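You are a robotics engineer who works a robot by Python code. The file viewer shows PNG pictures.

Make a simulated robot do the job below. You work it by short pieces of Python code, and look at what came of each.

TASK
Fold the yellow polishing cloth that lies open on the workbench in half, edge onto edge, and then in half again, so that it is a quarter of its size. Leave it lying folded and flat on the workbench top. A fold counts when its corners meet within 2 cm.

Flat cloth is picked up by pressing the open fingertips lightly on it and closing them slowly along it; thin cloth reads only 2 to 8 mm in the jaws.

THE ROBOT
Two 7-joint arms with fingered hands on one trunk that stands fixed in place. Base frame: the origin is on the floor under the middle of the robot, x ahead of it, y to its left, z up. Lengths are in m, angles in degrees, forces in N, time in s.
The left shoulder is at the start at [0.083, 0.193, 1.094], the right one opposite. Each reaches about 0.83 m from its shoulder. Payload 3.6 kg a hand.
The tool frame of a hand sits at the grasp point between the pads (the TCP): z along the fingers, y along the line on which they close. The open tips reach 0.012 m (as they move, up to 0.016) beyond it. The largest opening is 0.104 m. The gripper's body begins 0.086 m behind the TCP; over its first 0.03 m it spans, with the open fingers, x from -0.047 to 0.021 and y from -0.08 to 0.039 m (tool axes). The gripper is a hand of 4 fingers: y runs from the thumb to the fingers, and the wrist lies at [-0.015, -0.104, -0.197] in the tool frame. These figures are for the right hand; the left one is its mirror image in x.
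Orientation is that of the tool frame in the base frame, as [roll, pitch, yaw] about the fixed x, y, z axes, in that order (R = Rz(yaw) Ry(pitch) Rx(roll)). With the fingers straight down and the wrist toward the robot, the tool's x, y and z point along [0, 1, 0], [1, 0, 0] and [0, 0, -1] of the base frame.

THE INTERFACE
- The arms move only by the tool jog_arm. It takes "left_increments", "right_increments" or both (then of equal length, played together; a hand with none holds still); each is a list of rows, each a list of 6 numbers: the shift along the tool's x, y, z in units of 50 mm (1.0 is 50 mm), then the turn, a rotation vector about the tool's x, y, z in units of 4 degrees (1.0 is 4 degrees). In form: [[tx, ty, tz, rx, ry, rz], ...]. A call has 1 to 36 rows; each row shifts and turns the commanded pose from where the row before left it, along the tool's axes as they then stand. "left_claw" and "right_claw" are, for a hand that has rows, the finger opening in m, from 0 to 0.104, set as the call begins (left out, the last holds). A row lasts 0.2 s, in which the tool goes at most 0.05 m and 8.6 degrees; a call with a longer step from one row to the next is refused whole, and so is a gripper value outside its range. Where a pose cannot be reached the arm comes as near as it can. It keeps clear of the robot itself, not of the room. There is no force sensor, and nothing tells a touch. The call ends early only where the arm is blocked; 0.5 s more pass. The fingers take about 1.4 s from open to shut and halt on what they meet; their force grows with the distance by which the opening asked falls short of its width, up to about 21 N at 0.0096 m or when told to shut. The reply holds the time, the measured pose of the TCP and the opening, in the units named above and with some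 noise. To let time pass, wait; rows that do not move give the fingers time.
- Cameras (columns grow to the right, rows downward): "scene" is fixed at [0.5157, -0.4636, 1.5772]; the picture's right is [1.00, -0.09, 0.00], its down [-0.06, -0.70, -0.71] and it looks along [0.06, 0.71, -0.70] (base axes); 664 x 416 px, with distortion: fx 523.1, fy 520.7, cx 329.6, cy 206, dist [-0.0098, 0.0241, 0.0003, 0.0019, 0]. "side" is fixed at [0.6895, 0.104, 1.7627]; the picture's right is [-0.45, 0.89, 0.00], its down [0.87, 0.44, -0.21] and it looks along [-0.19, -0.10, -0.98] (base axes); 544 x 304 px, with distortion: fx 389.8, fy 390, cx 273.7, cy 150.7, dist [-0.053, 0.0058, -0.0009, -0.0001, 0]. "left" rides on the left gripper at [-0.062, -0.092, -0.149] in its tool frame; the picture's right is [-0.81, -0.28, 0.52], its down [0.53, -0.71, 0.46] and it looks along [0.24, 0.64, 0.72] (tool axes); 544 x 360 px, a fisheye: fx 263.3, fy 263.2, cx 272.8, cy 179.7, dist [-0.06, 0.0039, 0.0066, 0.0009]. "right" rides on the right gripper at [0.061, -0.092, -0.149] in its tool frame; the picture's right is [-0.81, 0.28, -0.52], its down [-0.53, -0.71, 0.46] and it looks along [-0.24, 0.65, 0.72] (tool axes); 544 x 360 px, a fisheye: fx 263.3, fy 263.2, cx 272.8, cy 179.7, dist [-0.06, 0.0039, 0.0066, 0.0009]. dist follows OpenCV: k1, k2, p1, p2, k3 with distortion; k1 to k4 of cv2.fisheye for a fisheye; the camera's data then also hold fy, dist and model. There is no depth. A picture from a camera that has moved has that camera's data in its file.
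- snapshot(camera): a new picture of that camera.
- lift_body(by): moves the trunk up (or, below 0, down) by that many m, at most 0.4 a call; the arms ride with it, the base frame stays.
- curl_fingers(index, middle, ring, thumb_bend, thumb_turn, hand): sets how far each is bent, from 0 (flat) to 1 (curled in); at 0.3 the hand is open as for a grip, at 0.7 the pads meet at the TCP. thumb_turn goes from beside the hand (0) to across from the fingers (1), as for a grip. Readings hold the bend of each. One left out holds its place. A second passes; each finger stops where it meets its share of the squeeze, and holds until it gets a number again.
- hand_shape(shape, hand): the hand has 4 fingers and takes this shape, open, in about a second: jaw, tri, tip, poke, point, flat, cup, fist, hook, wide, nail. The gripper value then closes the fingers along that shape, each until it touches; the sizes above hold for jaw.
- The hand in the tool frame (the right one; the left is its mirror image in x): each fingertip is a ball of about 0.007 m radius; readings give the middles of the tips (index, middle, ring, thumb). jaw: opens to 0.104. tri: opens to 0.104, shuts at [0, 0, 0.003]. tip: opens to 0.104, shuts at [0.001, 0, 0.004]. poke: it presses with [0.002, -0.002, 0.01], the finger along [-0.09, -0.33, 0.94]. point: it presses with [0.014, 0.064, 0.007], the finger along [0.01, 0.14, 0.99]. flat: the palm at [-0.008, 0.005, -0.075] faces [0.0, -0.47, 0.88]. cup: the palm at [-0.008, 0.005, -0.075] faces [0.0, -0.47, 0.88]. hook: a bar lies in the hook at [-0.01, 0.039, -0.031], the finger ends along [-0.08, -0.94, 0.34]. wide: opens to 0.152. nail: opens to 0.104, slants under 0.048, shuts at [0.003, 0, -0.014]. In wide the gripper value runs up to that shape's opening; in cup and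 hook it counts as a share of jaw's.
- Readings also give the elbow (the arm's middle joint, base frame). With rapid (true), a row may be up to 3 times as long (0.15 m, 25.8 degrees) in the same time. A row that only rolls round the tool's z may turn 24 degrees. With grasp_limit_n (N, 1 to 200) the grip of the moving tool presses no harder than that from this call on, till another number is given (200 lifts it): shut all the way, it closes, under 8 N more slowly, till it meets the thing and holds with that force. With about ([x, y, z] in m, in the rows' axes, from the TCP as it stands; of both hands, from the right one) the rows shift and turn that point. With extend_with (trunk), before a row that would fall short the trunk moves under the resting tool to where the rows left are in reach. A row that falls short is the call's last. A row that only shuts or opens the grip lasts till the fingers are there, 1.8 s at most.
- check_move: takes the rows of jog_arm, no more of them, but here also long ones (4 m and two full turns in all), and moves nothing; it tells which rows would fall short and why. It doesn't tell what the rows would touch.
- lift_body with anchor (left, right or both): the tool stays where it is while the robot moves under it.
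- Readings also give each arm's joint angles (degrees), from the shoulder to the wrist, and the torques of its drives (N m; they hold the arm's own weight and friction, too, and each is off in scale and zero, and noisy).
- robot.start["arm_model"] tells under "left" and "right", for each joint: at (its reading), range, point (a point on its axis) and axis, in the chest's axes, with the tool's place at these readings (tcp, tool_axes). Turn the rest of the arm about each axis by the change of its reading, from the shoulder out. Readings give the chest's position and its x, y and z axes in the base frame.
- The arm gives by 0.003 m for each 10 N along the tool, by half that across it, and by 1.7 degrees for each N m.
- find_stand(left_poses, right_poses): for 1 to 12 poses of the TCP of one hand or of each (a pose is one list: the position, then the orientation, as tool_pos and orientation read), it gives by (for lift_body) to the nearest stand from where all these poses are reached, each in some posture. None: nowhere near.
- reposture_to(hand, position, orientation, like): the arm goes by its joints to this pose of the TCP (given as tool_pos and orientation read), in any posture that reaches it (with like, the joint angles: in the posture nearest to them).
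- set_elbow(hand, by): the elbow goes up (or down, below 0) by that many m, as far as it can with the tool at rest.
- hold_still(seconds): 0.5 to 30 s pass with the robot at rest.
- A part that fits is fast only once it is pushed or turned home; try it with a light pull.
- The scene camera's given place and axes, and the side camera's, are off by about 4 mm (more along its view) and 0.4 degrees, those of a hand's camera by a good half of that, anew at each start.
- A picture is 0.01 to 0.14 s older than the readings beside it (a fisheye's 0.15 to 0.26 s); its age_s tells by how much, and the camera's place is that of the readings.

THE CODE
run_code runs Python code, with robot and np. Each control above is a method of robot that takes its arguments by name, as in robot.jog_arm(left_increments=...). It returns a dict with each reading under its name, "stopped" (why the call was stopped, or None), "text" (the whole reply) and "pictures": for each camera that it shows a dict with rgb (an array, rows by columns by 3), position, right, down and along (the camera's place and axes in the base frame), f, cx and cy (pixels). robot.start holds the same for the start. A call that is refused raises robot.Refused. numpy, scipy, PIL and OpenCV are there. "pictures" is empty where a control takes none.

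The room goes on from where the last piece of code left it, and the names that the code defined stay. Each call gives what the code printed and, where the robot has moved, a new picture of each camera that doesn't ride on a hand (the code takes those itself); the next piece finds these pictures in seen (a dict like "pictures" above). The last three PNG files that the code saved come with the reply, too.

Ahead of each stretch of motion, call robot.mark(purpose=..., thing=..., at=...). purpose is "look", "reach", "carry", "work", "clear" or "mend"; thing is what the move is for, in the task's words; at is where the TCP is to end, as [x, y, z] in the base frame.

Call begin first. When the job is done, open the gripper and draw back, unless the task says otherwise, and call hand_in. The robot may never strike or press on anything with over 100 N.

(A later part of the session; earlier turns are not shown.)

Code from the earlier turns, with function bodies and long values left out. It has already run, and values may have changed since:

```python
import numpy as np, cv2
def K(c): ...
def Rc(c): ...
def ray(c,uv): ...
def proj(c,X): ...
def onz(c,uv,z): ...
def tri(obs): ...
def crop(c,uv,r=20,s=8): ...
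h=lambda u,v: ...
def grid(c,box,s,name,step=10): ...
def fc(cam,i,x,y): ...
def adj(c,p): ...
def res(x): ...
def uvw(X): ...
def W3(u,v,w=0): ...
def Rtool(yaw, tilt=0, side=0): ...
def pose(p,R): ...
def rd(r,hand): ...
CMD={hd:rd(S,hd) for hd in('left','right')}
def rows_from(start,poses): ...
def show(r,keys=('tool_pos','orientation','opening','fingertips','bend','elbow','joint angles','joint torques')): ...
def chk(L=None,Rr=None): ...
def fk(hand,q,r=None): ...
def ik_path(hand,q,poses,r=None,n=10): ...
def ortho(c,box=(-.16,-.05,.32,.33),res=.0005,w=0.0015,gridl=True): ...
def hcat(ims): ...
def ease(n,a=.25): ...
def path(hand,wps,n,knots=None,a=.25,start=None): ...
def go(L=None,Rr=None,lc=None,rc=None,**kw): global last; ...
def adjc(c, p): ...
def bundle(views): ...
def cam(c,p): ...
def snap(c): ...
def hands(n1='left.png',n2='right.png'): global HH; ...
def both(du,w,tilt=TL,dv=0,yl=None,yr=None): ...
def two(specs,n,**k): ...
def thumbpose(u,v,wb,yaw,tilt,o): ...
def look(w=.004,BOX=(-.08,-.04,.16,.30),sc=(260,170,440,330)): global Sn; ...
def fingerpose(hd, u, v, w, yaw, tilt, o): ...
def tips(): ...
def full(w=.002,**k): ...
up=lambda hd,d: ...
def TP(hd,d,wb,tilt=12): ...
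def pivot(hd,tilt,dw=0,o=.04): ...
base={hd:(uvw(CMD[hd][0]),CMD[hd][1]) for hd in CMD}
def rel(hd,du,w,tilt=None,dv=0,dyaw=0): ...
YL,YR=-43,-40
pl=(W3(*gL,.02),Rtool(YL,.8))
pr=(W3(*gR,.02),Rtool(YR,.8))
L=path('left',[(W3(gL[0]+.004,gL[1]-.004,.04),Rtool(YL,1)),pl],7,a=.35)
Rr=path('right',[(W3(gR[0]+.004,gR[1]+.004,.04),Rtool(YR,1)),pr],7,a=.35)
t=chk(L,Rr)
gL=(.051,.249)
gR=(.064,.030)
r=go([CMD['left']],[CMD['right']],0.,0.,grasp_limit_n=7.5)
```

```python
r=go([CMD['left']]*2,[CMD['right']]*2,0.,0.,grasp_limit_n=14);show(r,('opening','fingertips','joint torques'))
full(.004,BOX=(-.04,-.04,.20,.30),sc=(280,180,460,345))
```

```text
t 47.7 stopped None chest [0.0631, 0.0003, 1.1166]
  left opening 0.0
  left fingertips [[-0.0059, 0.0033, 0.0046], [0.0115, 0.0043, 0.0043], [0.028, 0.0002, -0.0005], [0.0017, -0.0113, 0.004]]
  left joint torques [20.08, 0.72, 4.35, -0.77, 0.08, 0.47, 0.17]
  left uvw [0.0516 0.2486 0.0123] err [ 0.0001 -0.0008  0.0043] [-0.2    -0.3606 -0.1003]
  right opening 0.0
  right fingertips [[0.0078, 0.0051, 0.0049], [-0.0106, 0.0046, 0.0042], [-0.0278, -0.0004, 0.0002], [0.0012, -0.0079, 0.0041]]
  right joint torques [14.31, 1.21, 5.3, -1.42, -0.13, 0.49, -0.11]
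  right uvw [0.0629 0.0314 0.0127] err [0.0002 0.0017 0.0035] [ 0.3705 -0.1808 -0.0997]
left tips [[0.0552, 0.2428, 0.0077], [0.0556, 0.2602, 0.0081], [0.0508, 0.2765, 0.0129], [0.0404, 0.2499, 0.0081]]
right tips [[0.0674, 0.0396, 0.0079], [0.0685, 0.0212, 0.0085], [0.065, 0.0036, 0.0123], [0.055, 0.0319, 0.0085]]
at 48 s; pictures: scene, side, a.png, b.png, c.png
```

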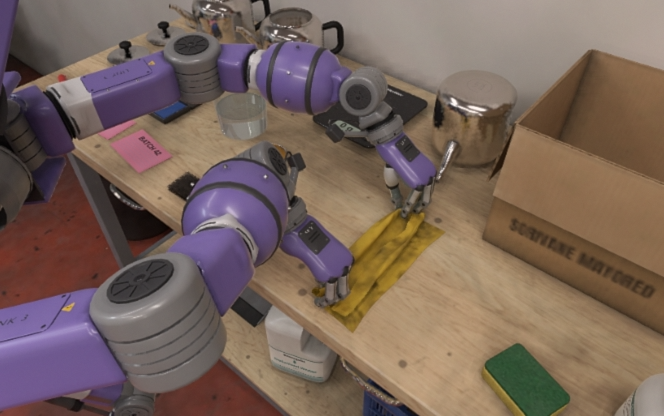

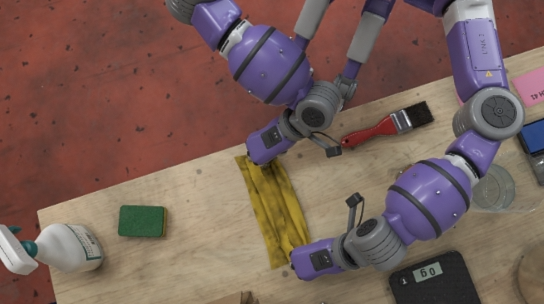

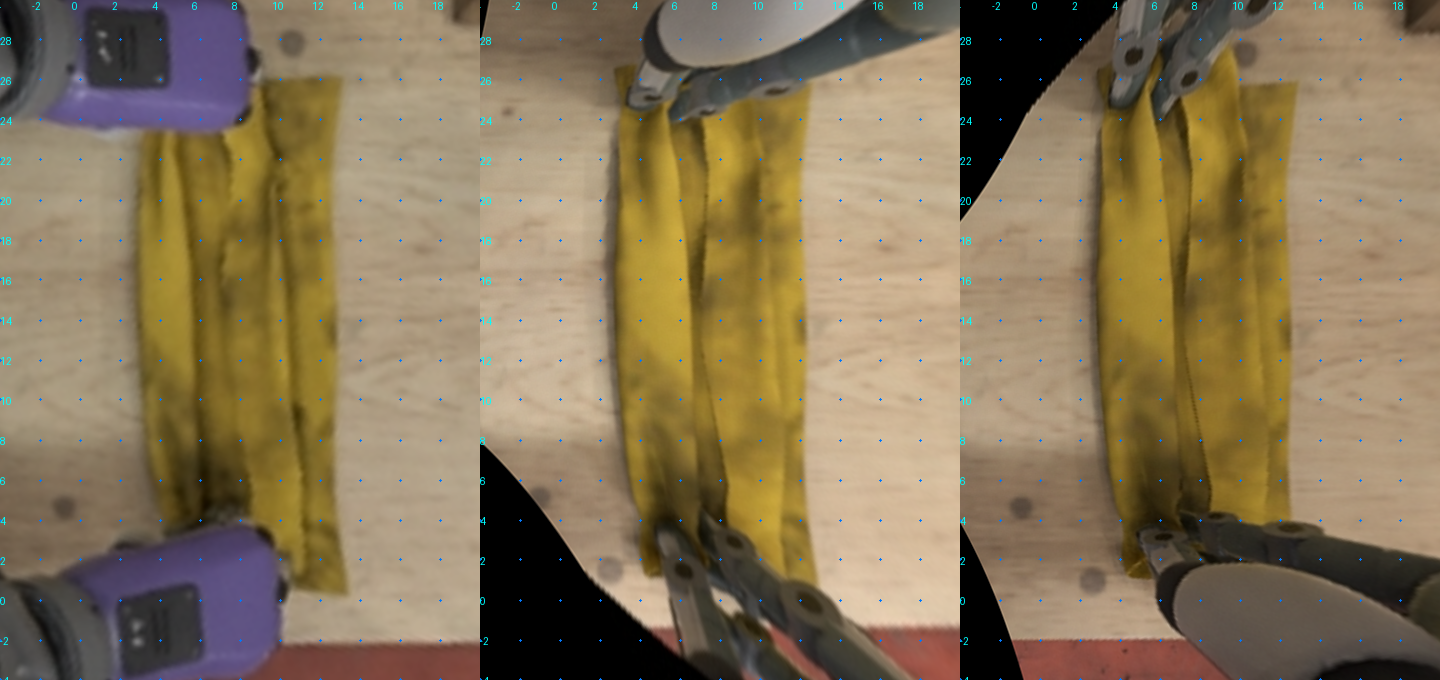

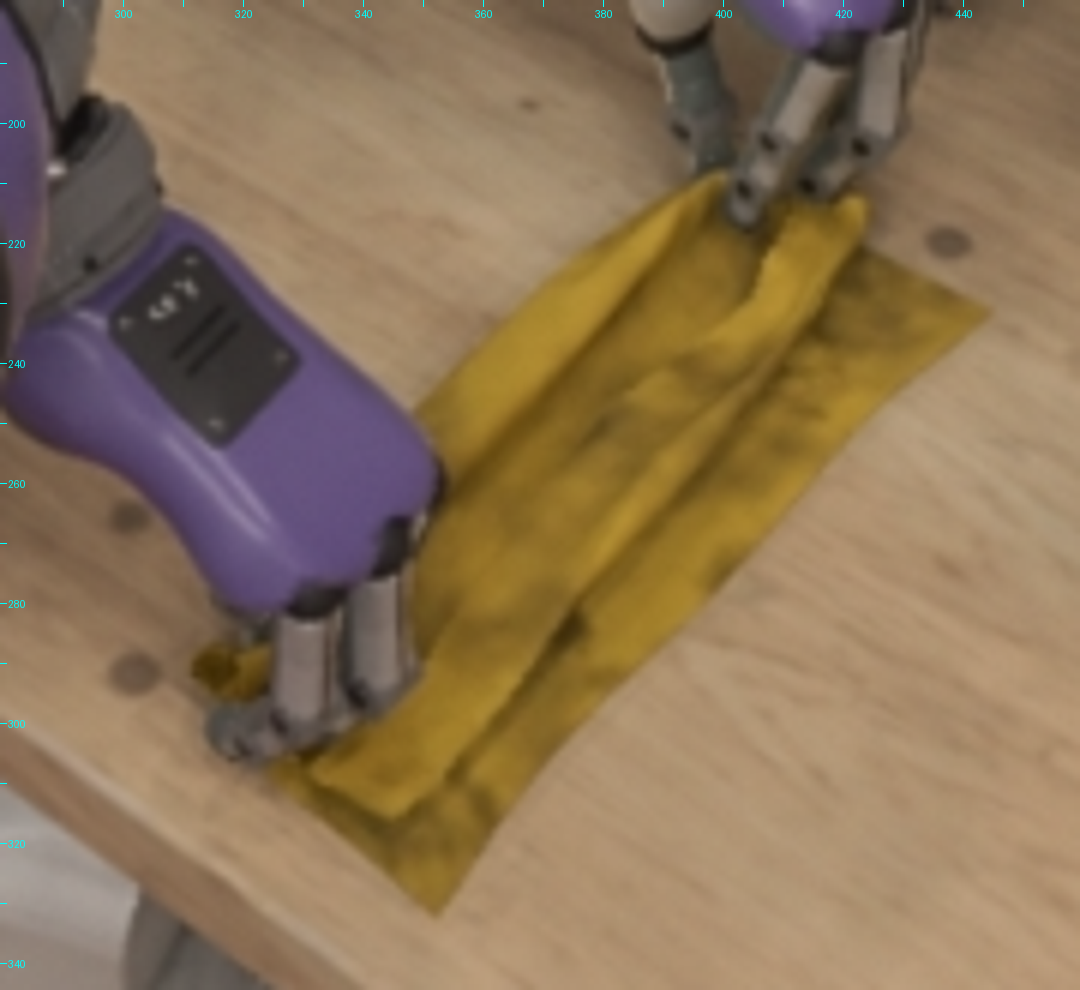

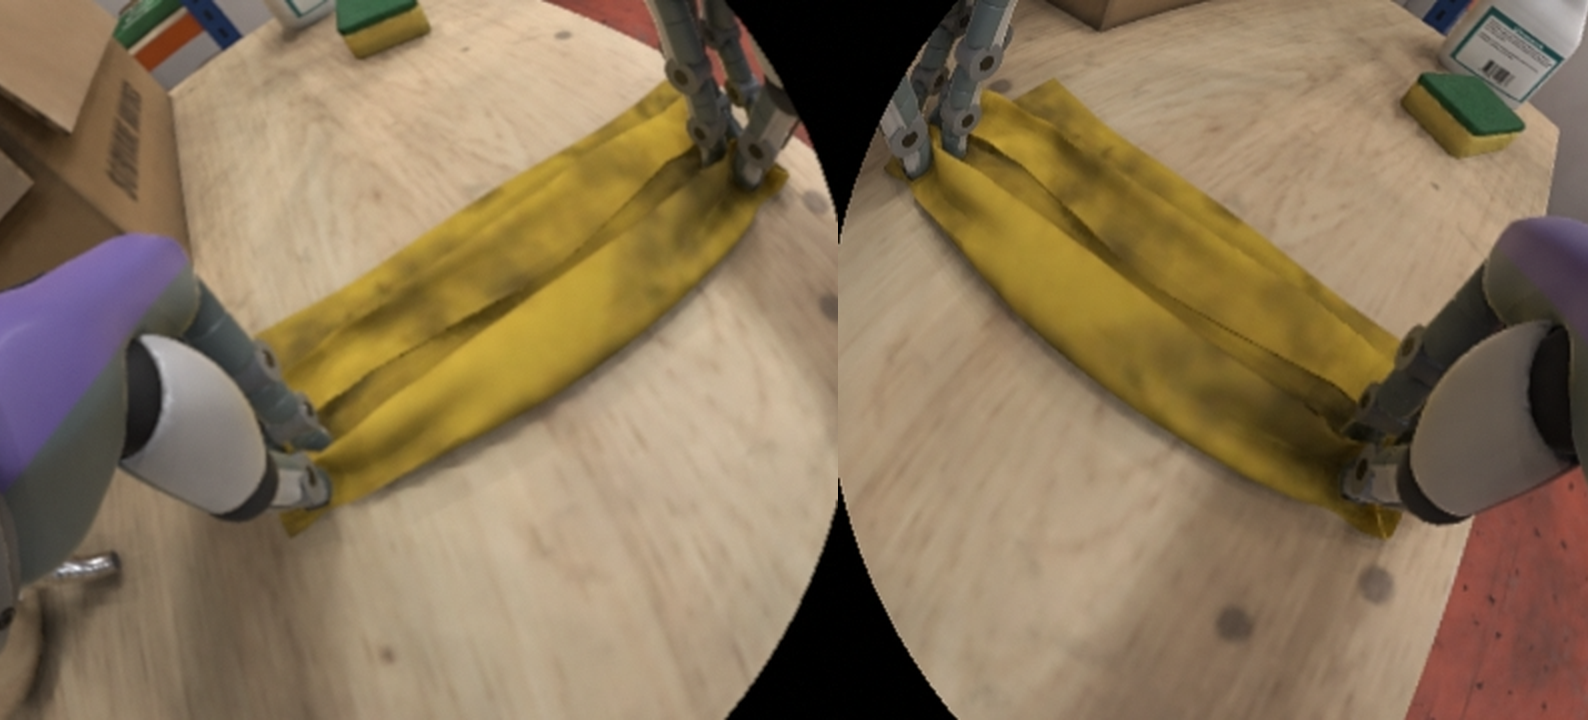

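```python
base={hd:(uvw(CMD[hd][0]),CMD[hd][1]) for hd in CMD}
L=path('left',[rel('left',.003,.05,1),rel('left',.012,.135,3)],9,a=.35);Rr=path('right',[rel('right',.001,.05,1),rel('right',.004,.135,3)],9,a=.35)
t=chk(L,Rr);print(t)
if t.startswith('every row'):
    r=go(L,Rr);show(r,('opening','fingertips'));full(.004,BOX=(-.04,-.04,.20,.30),sc=(270,140,450,320))
```

```text
every row is in reach
left fingertips at the last pose, as now bent (base frame): [[0.701, 0.168, 1.036], [0.713, 0.18, 1.036], [0.721, 0.195, 1.04], [0.695, 0.182, 1.035]]
right fingertips at the last pose, as now bent (base frame): [[0.559, 0.02, 1.034], [0.547, 0.006, 1.035], [0.532, -0.004, 1.039], [0.545, 0.023, 1.034]]
t 50.0 stopped None chest [0.0637, 0.0004, 1.1169]
  left opening 0.0
  left fingertips [[-0.0059, 0.0033, 0.0046], [0.011, 0.0034, 0.005], [0.028, 0.0002, -0.0005], [0.0017, -0.0113, 0.004]]
  left uvw [0.0637 0.2492 0.1378] err [ 0.0006 -0.0004  0.0028] [ 0.151  -0.2779 -0.1003]
  right opening 0.0
  right fingertips [[0.0078, 0.0051, 0.0049], [-0.0112, 0.0038, 0.0039], [-0.0278, -0.0004, 0.0002], [0.0007, -0.0065, 0.0039]]
  right uvw [0.068  0.0315 0.1353] err [0.0011 0.0011 0.0003] [ 0.4871  0.1127 -0.199 ]
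left tips [[0.0674, 0.2434, 0.1334], [0.0669, 0.2603, 0.133], [0.0628, 0.2771, 0.1385], [0.0525, 0.2505, 0.1332]]
right tips [[0.0726, 0.0398, 0.1307], [0.0729, 0.0207, 0.1315], [0.07, 0.0038, 0.1349], [0.0617, 0.0317, 0.1311]]
at 51 s; pictures: scene, side, a.png, b.png, c.png
```

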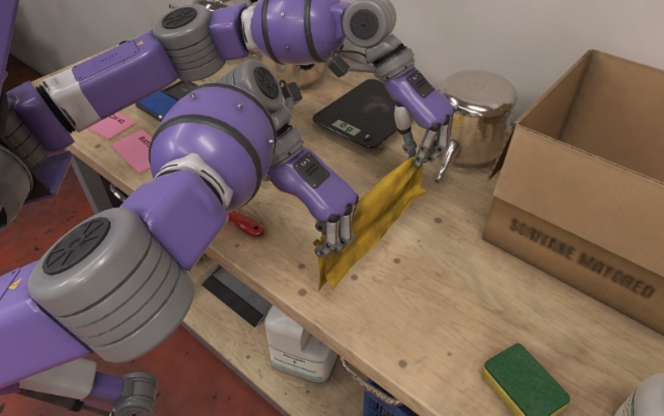

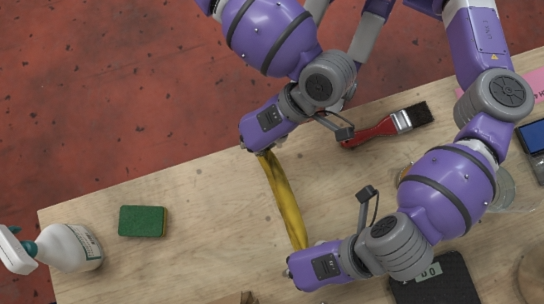

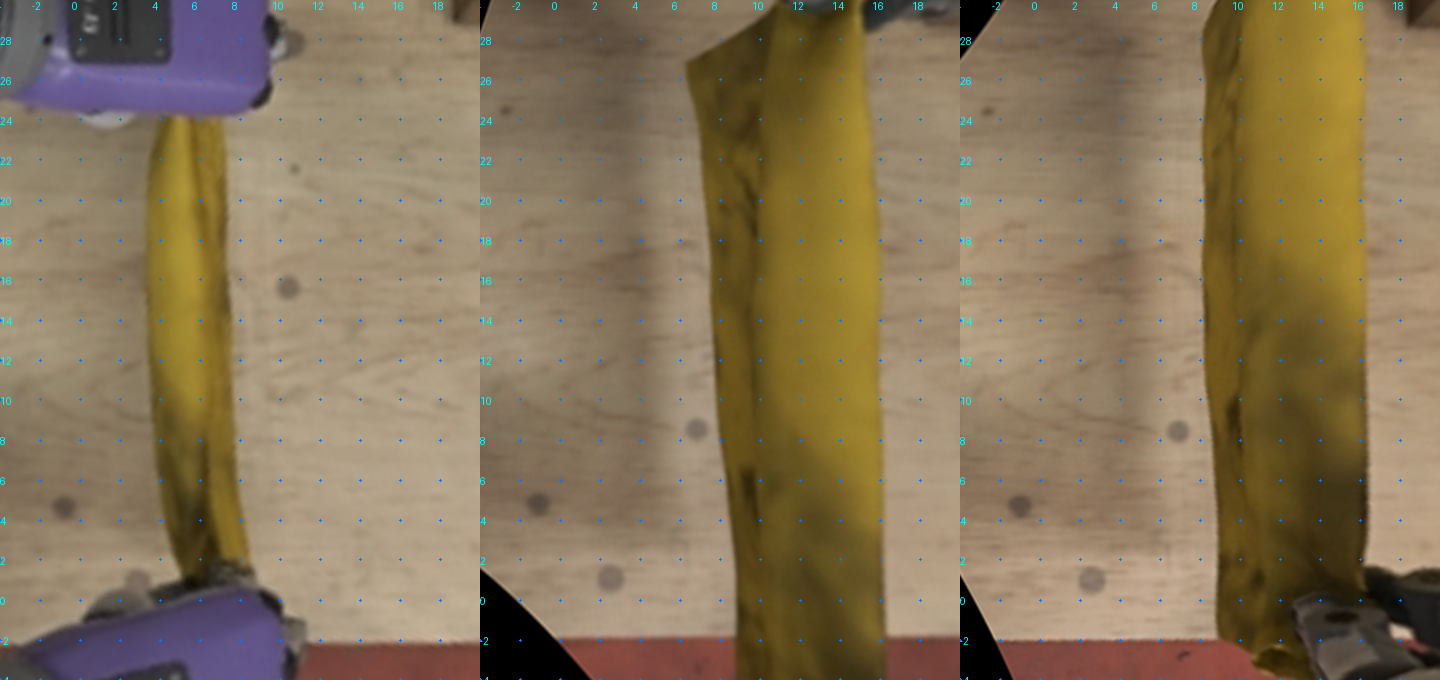

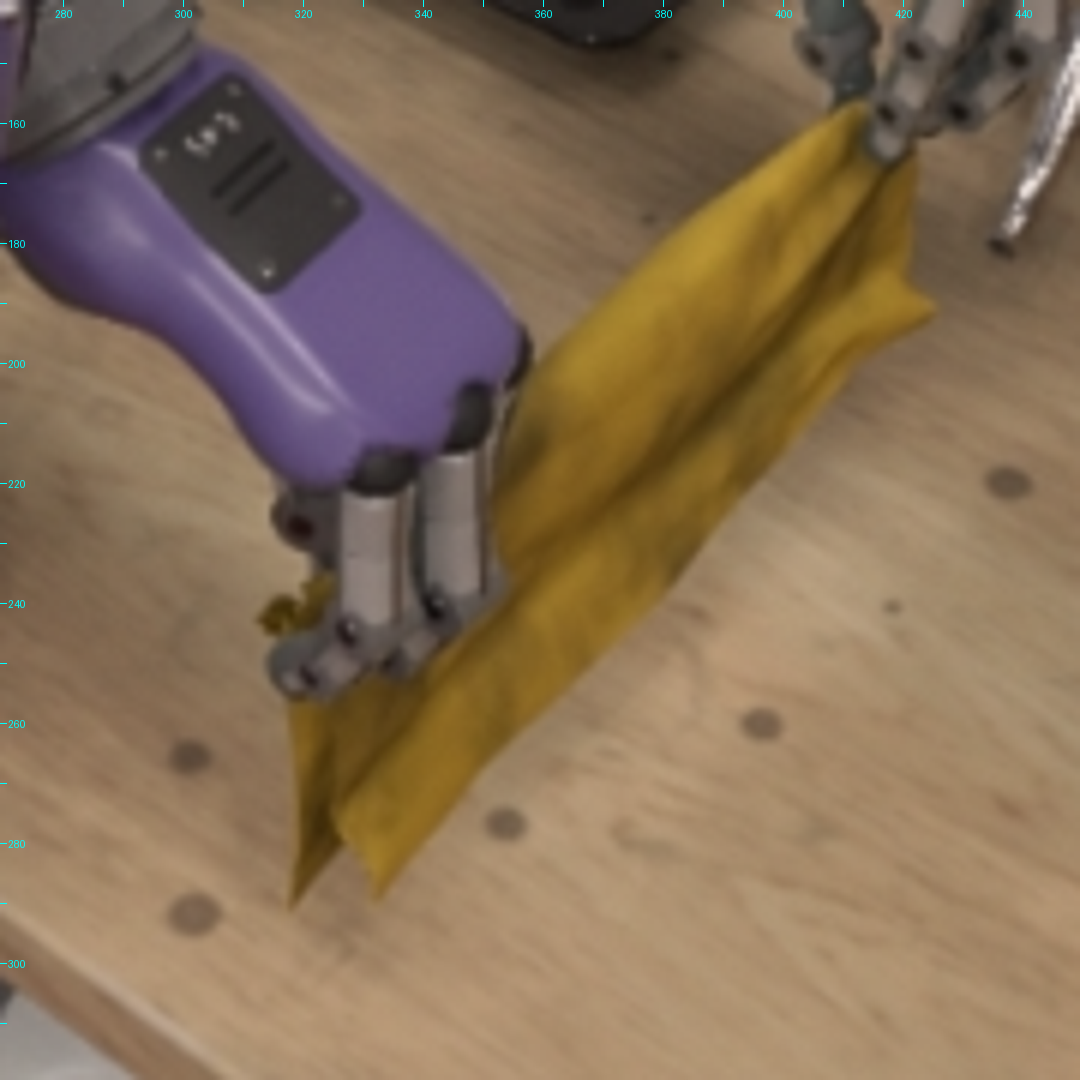

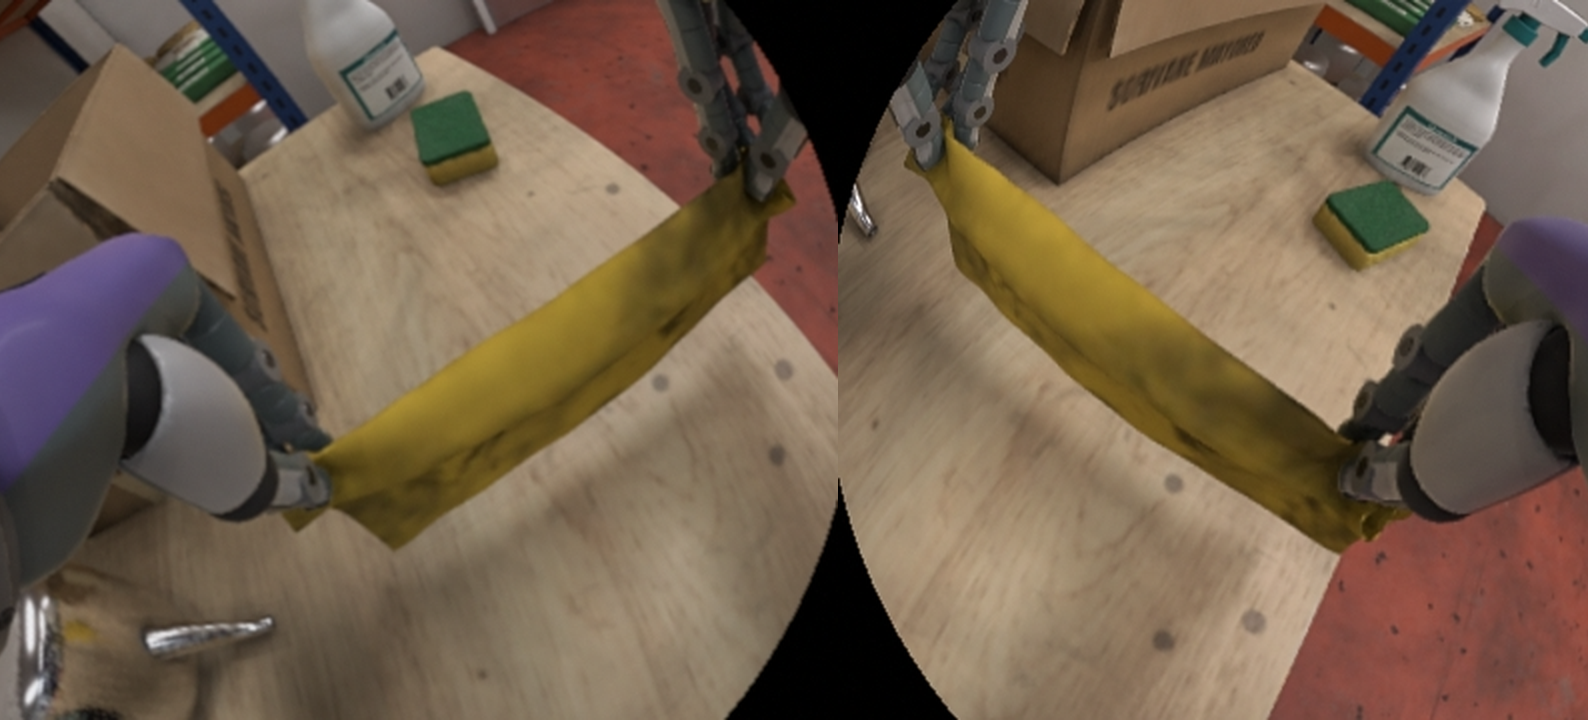

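```python
def at(hd,u,w,tilt=0,dv=0): return rel(hd,u-base[hd][0][0],w,tilt,dv)
L=path('left',[at('left',.052,.10,3),at('left',.01,.06,3),at('left',-.034,.032,2)],11,a=.3)
Rr=path('right',[at('right',.057,.102,3),at('right',.014,.062,3),at('right',-.031,.034,2)],11,a=.3)
t=chk(L,Rr);print(t)
if t.startswith('every row'):
    robot.mark(purpose='work',thing='lay the halved yellow polishing cloth flat',at=[float(x) for x in at('left',-.028,.014)[0]])
    r=go(L,Rr);show(r,('opening','elbow'));full(.002,BOX=(-.10,-.04,.14,.30),sc=(240,150,420,320))
```

```text
every row is in reach
left fingertips at the last pose, as now bent (base frame): [[0.633, 0.237, 0.932], [0.645, 0.248, 0.931], [0.654, 0.264, 0.936], [0.627, 0.251, 0.932]]
right fingertips at the last pose, as now bent (base frame): [[0.49, 0.091, 0.933], [0.476, 0.077, 0.934], [0.463, 0.067, 0.938], [0.476, 0.094, 0.934]]
t 53.6 stopped None chest [0.062, 0.0014, 1.1228]
  left opening 0.0
  left elbow [0.2876, 0.4222, 1.1314]
  left uvw [-0.0331  0.2488  0.0339] err [ 0.0005 -0.0007  0.0019] [ 0.0884 -0.4921  0.099 ]
  right opening 0.0
  right elbow [0.3813, -0.1405, 1.1827]
  right uvw [-0.0306  0.0323  0.0374] err [0.0019 0.0013 0.0034] [ 0.3583 -0.0403 -0.1995]
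left tips [[-0.0294, 0.2431, 0.0294], [-0.03, 0.26, 0.0291], [-0.0341, 0.2768, 0.0346], [-0.0443, 0.2501, 0.0295]]
right tips [[-0.026, 0.0405, 0.0327], [-0.0257, 0.0215, 0.0336], [-0.0285, 0.0045, 0.037], [-0.037, 0.0324, 0.0333]]
at 54 s; pictures: scene, side, a.png, b.png, c.png
```

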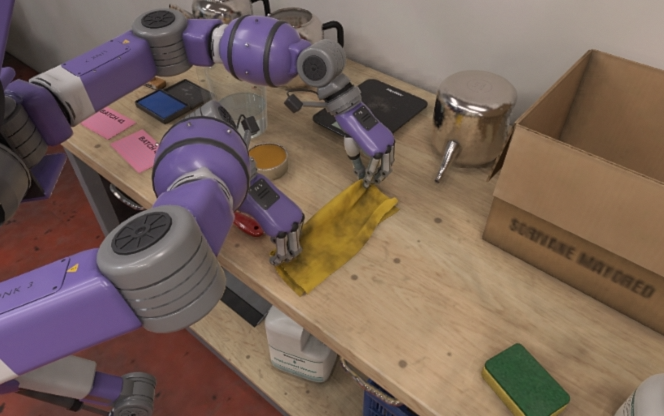

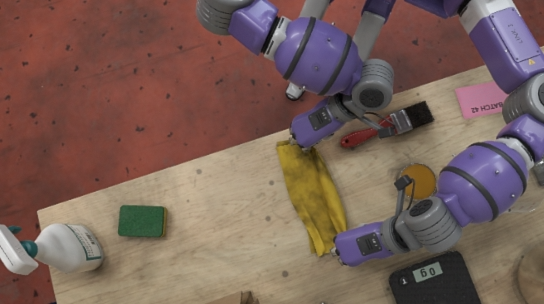

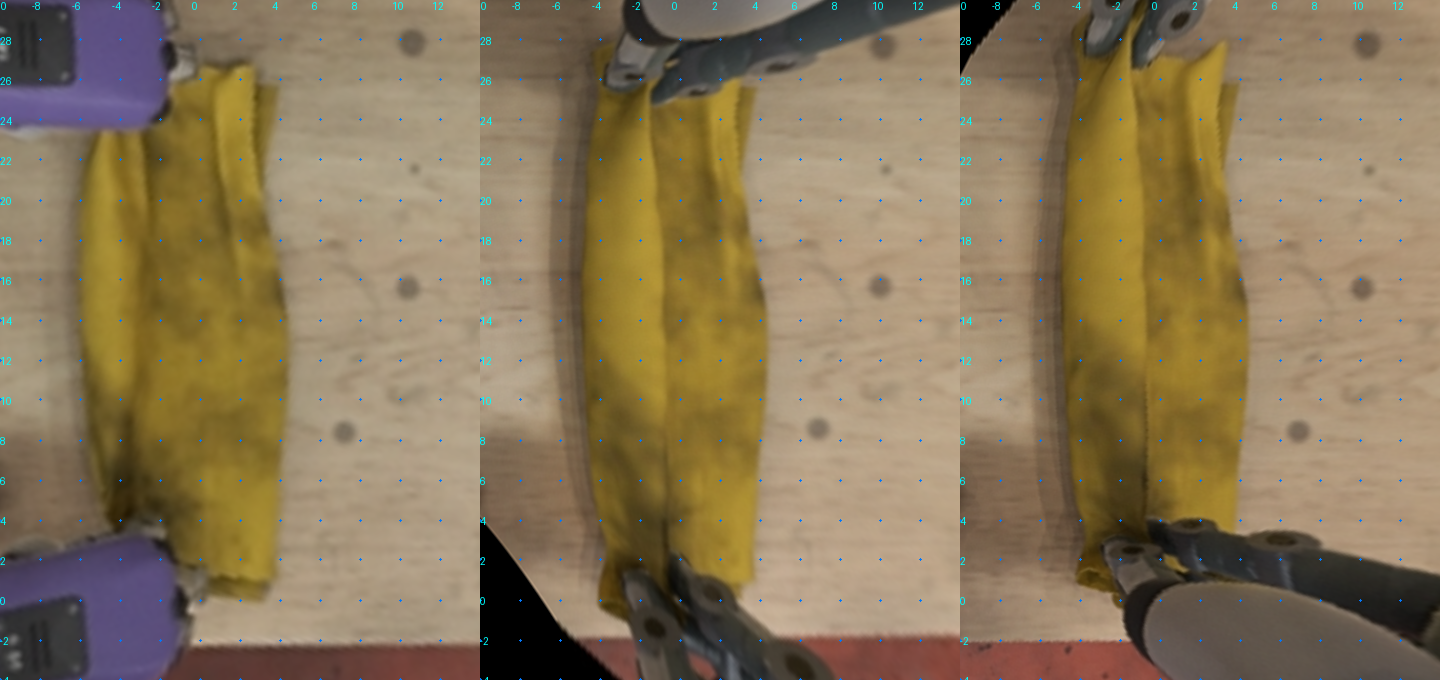

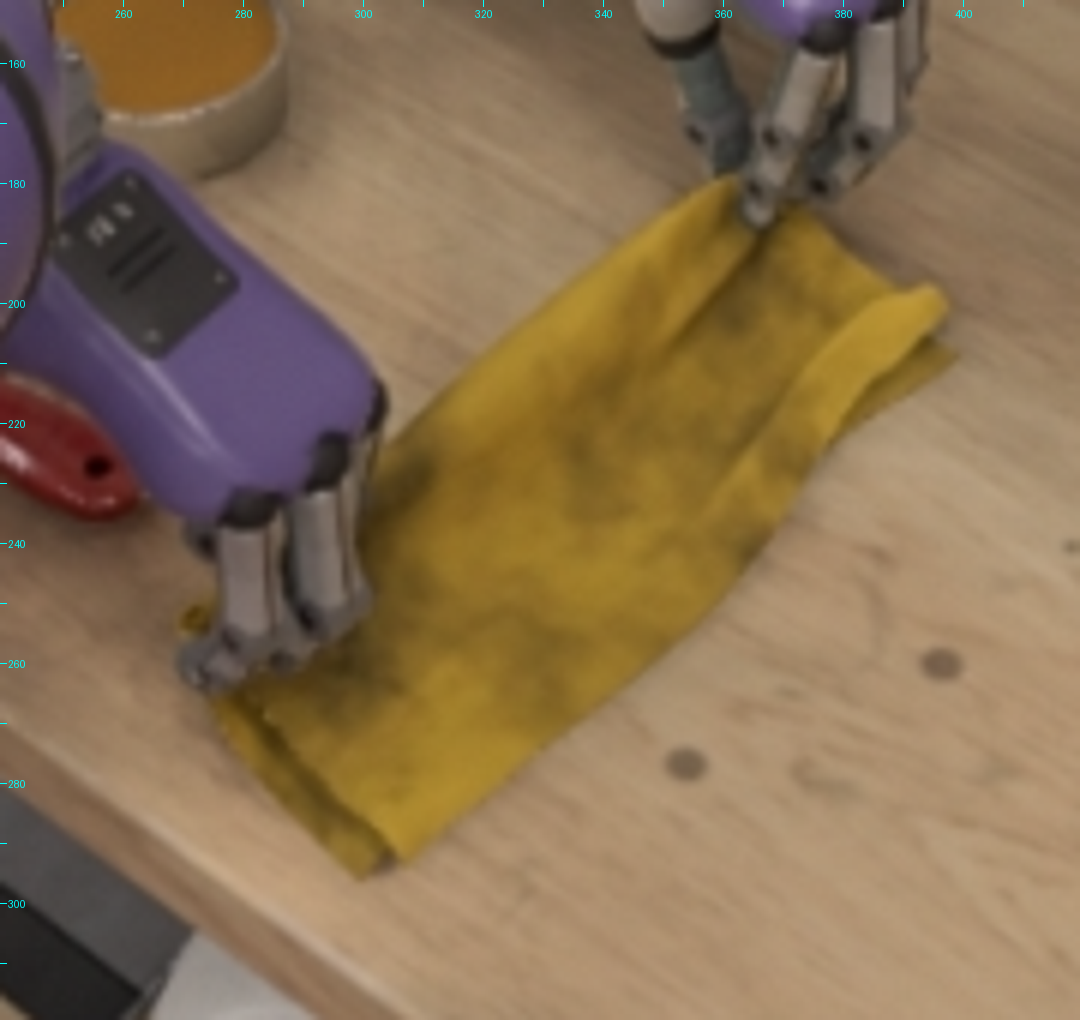

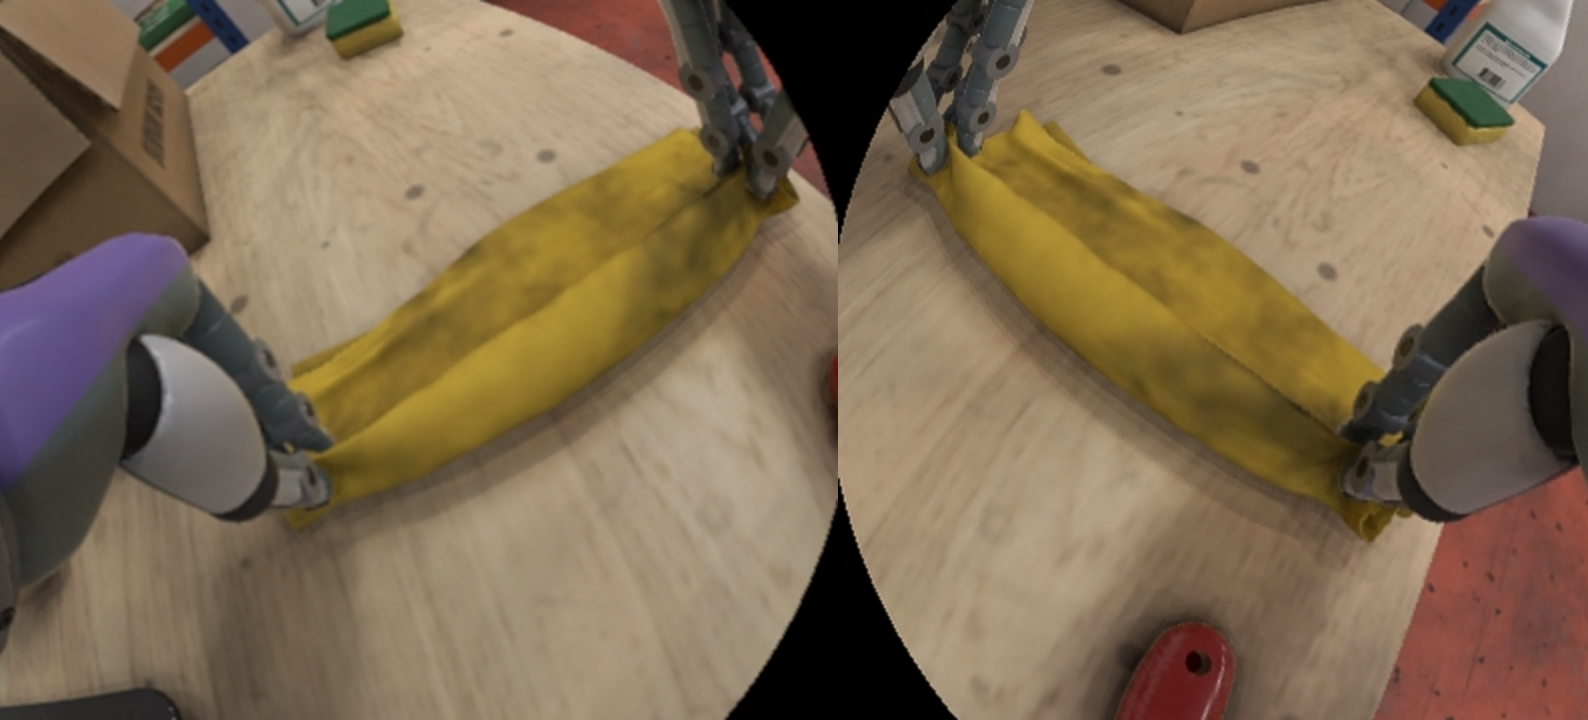

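```python
r=go(path('left',[at('left',-.034,.0102,.6)],4,a=.45),path('right',[at('right',-.032,.0092,.8)],4,a=.45));show(r,('joint torques',));tips()
r=go([CMD['left']]*4,[CMD['right']]*4,.038,.038);show(r,('opening','joint torques'))
full(.002,BOX=(-.10,-.04,.14,.30),sc=(240,150,420,320))
```

```text
t 55.0 stopped None chest [0.0617, 0.0006, 1.1203]
  left joint torques [17.82, 1.29, 5.33, -0.85, -0.02, 0.53, 0.17]
  left uvw [-0.0324  0.2488  0.013 ] err [ 0.001  -0.0013  0.0028] [-0.1262 -0.4291  0.0993]
  right joint torques [11.99, 1.0, 5.64, -0.9, 0.22, 0.28, -0.15]
  right uvw [-0.0316  0.0322  0.0138] err [0.0018 0.0013 0.0046] [ 0.4469 -0.2456 -0.1996]
left tips [[-0.0288, 0.243, 0.0084], [-0.0293, 0.2599, 0.0081], [-0.0333, 0.2768, 0.0136], [-0.0437, 0.25, 0.0088]]
right tips [[-0.0271, 0.0404, 0.009], [-0.0268, 0.0214, 0.0099], [-0.0296, 0.0045, 0.0134], [-0.0381, 0.0324, 0.0098]]
t 56.7 stopped None chest [0.062, 0.0008, 1.1202]
  left opening 0.0367
  left joint torques [18.92, 0.0, 6.0, -0.42, 0.34, 0.59, 0.28]
  left uvw [-0.033   0.2494  0.0126] err [ 0.001  -0.0004  0.0024] [-0.1262 -0.4291  0.0993]
  right opening 0.0395
  right joint torques [14.36, 0.88, 6.5, -1.37, -0.52, 0.49, -0.02]
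  right uvw [-0.0325  0.0316  0.0118] err [0.0008 0.0015 0.0026] [ 0.5755 -0.0936 -0.3987]
left tips [[-0.0068, 0.2451, 0.0085], [-0.0078, 0.2614, 0.0094], [-0.0074, 0.2775, 0.0127], [-0.0596, 0.2485, 0.0092]]
right tips [[-0.0063, 0.0393, 0.0077], [-0.0063, 0.0224, 0.0079], [-0.004, 0.0073, 0.0123], [-0.0604, 0.03, 0.0089]]
at 57 s; pictures: scene, side, a.png, b.png, c.png
```

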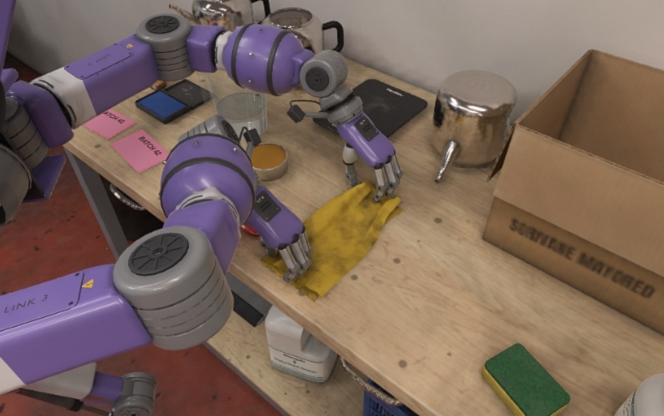

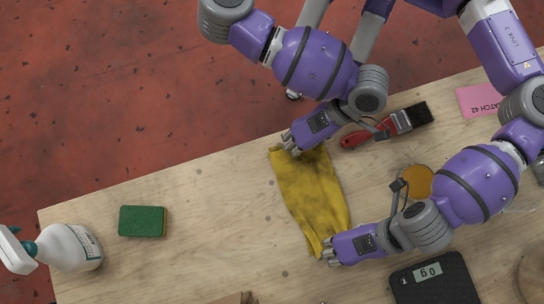

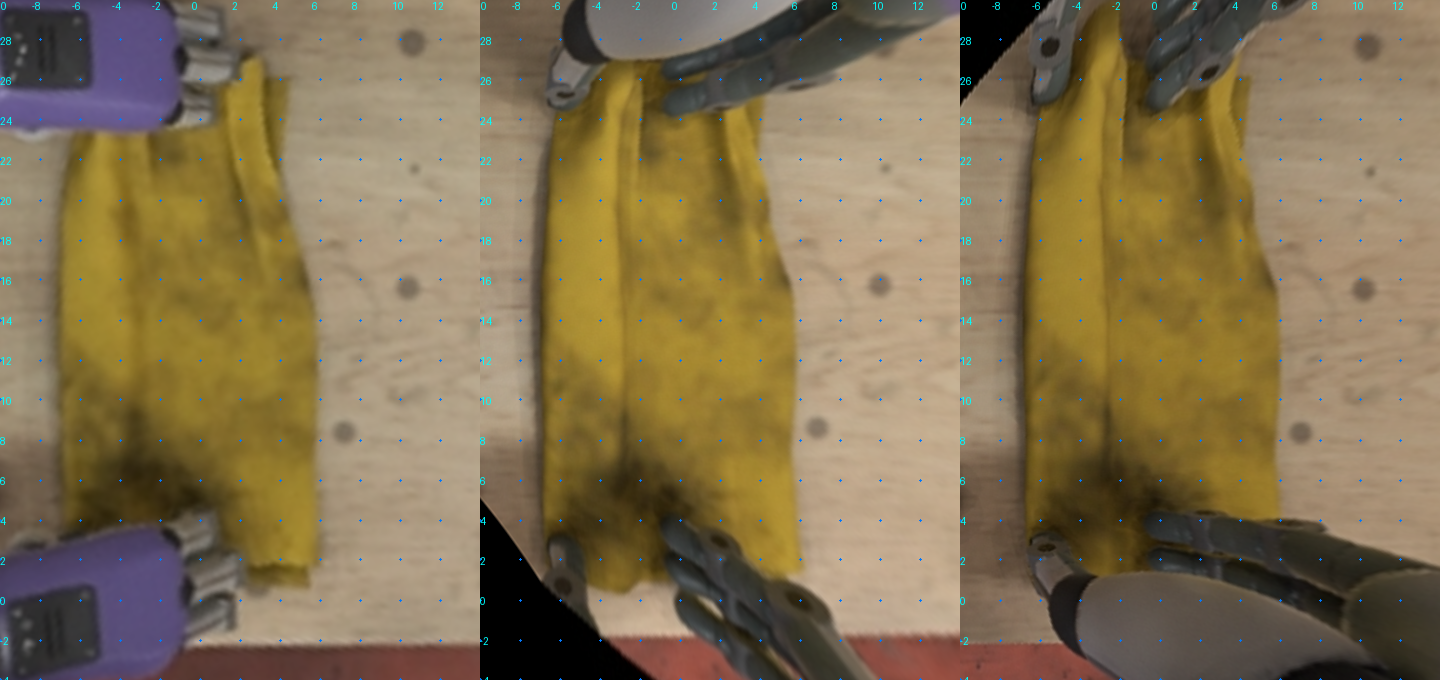

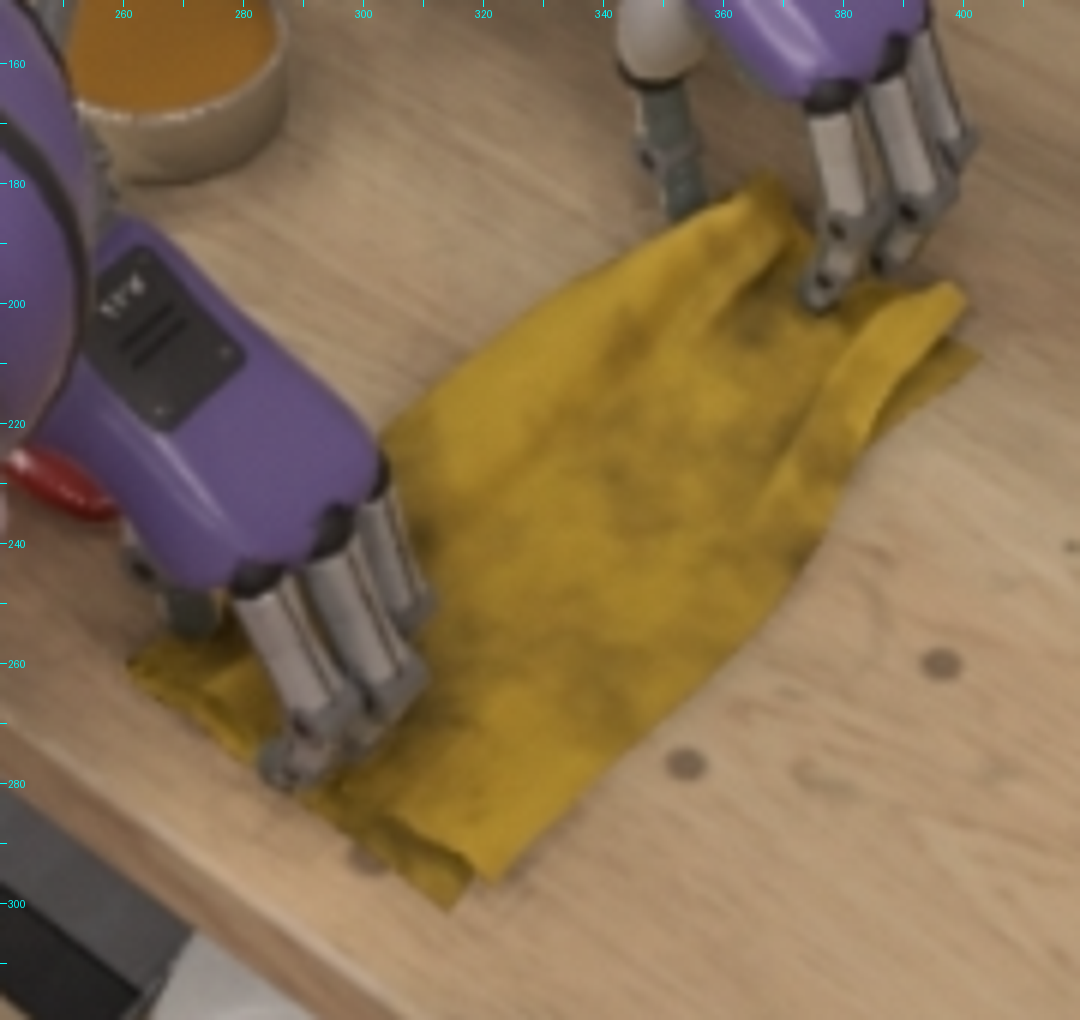

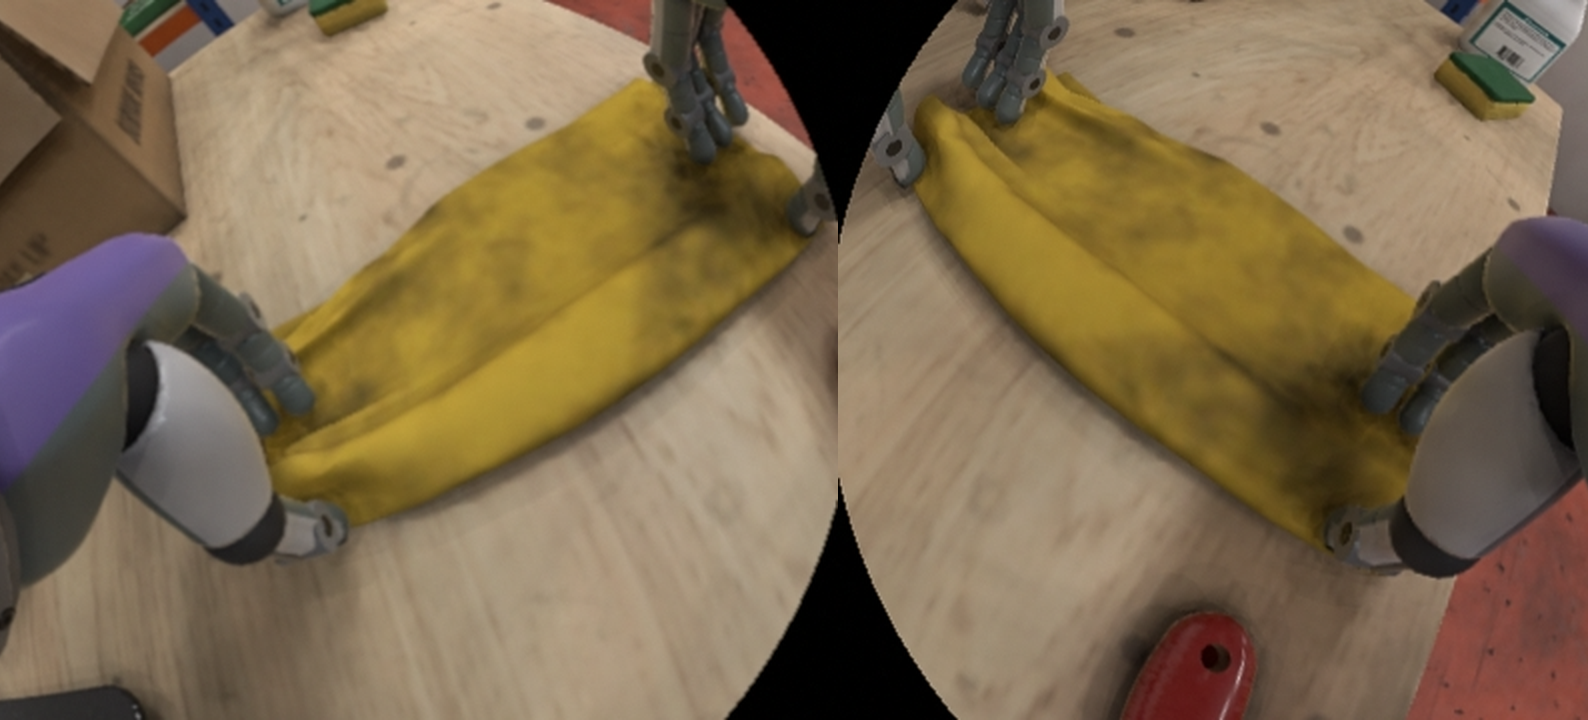

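```python
r=go(path('left',[at('left',-.034,.0082,-.3)],2));show(r,('joint torques',));tips()
r=go([CMD['left']]*3,None,.06);show(r,('opening','joint torques'))
full(.002,BOX=(-.10,-.04,.14,.30),sc=(240,150,420,320))
```

```text
t 57.3 stopped None chest [0.062, 0.0007, 1.1203]
  left joint torques [18.55, -0.28, 5.1, -0.7, 0.17, 0.32, 0.29]
  left uvw [-0.0314  0.2486  0.0118] err [ 0.0016 -0.0021  0.0036] [-0.0525 -0.4972  0.199 ]
  right joint torques [14.32, 0.8, 6.48, -1.51, -0.5, 0.47, -0.01]
  right uvw [-0.0324  0.0315  0.0118] err [0.0008 0.0014 0.0026] [ 0.5755 -0.0936 -0.3987]
left tips [[-0.0053, 0.2444, 0.0073], [-0.0062, 0.2607, 0.0082], [-0.0058, 0.2768, 0.0115], [-0.0581, 0.2477, 0.0089]]
right tips [[-0.0062, 0.0393, 0.0077], [-0.0062, 0.0223, 0.0079], [-0.0039, 0.0072, 0.0123], [-0.0603, 0.03, 0.0089]]
t 58.8 stopped None chest [0.062, 0.0007, 1.1202]
  left opening 0.0608
  left joint torques [17.81, 0.46, 5.21, -0.54, 0.23, 0.3, 0.25]
  left uvw [-0.0315  0.2487  0.0116] err [ 0.0016 -0.002   0.0034] [-0.0525 -0.4972  0.199 ]
  right opening 0.0395
  right joint torques [14.54, 0.94, 6.49, -1.36, -0.45, 0.48, -0.01]
  right uvw [-0.0325  0.0315  0.0118] err [0.0007 0.0015 0.0026] [ 0.5755 -0.0936 -0.3987]
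left tips [[0.0053, 0.2439, 0.0076], [0.0058, 0.2615, 0.0076], [0.0048, 0.2762, 0.0115], [-0.0696, 0.247, 0.0087]]
right tips [[-0.0063, 0.0393, 0.0077], [-0.0063, 0.0223, 0.0079], [-0.004, 0.0072, 0.0123], [-0.0605, 0.03, 0.0089]]
at 59 s; pictures: scene, side, a.png, b.png, c.png
```

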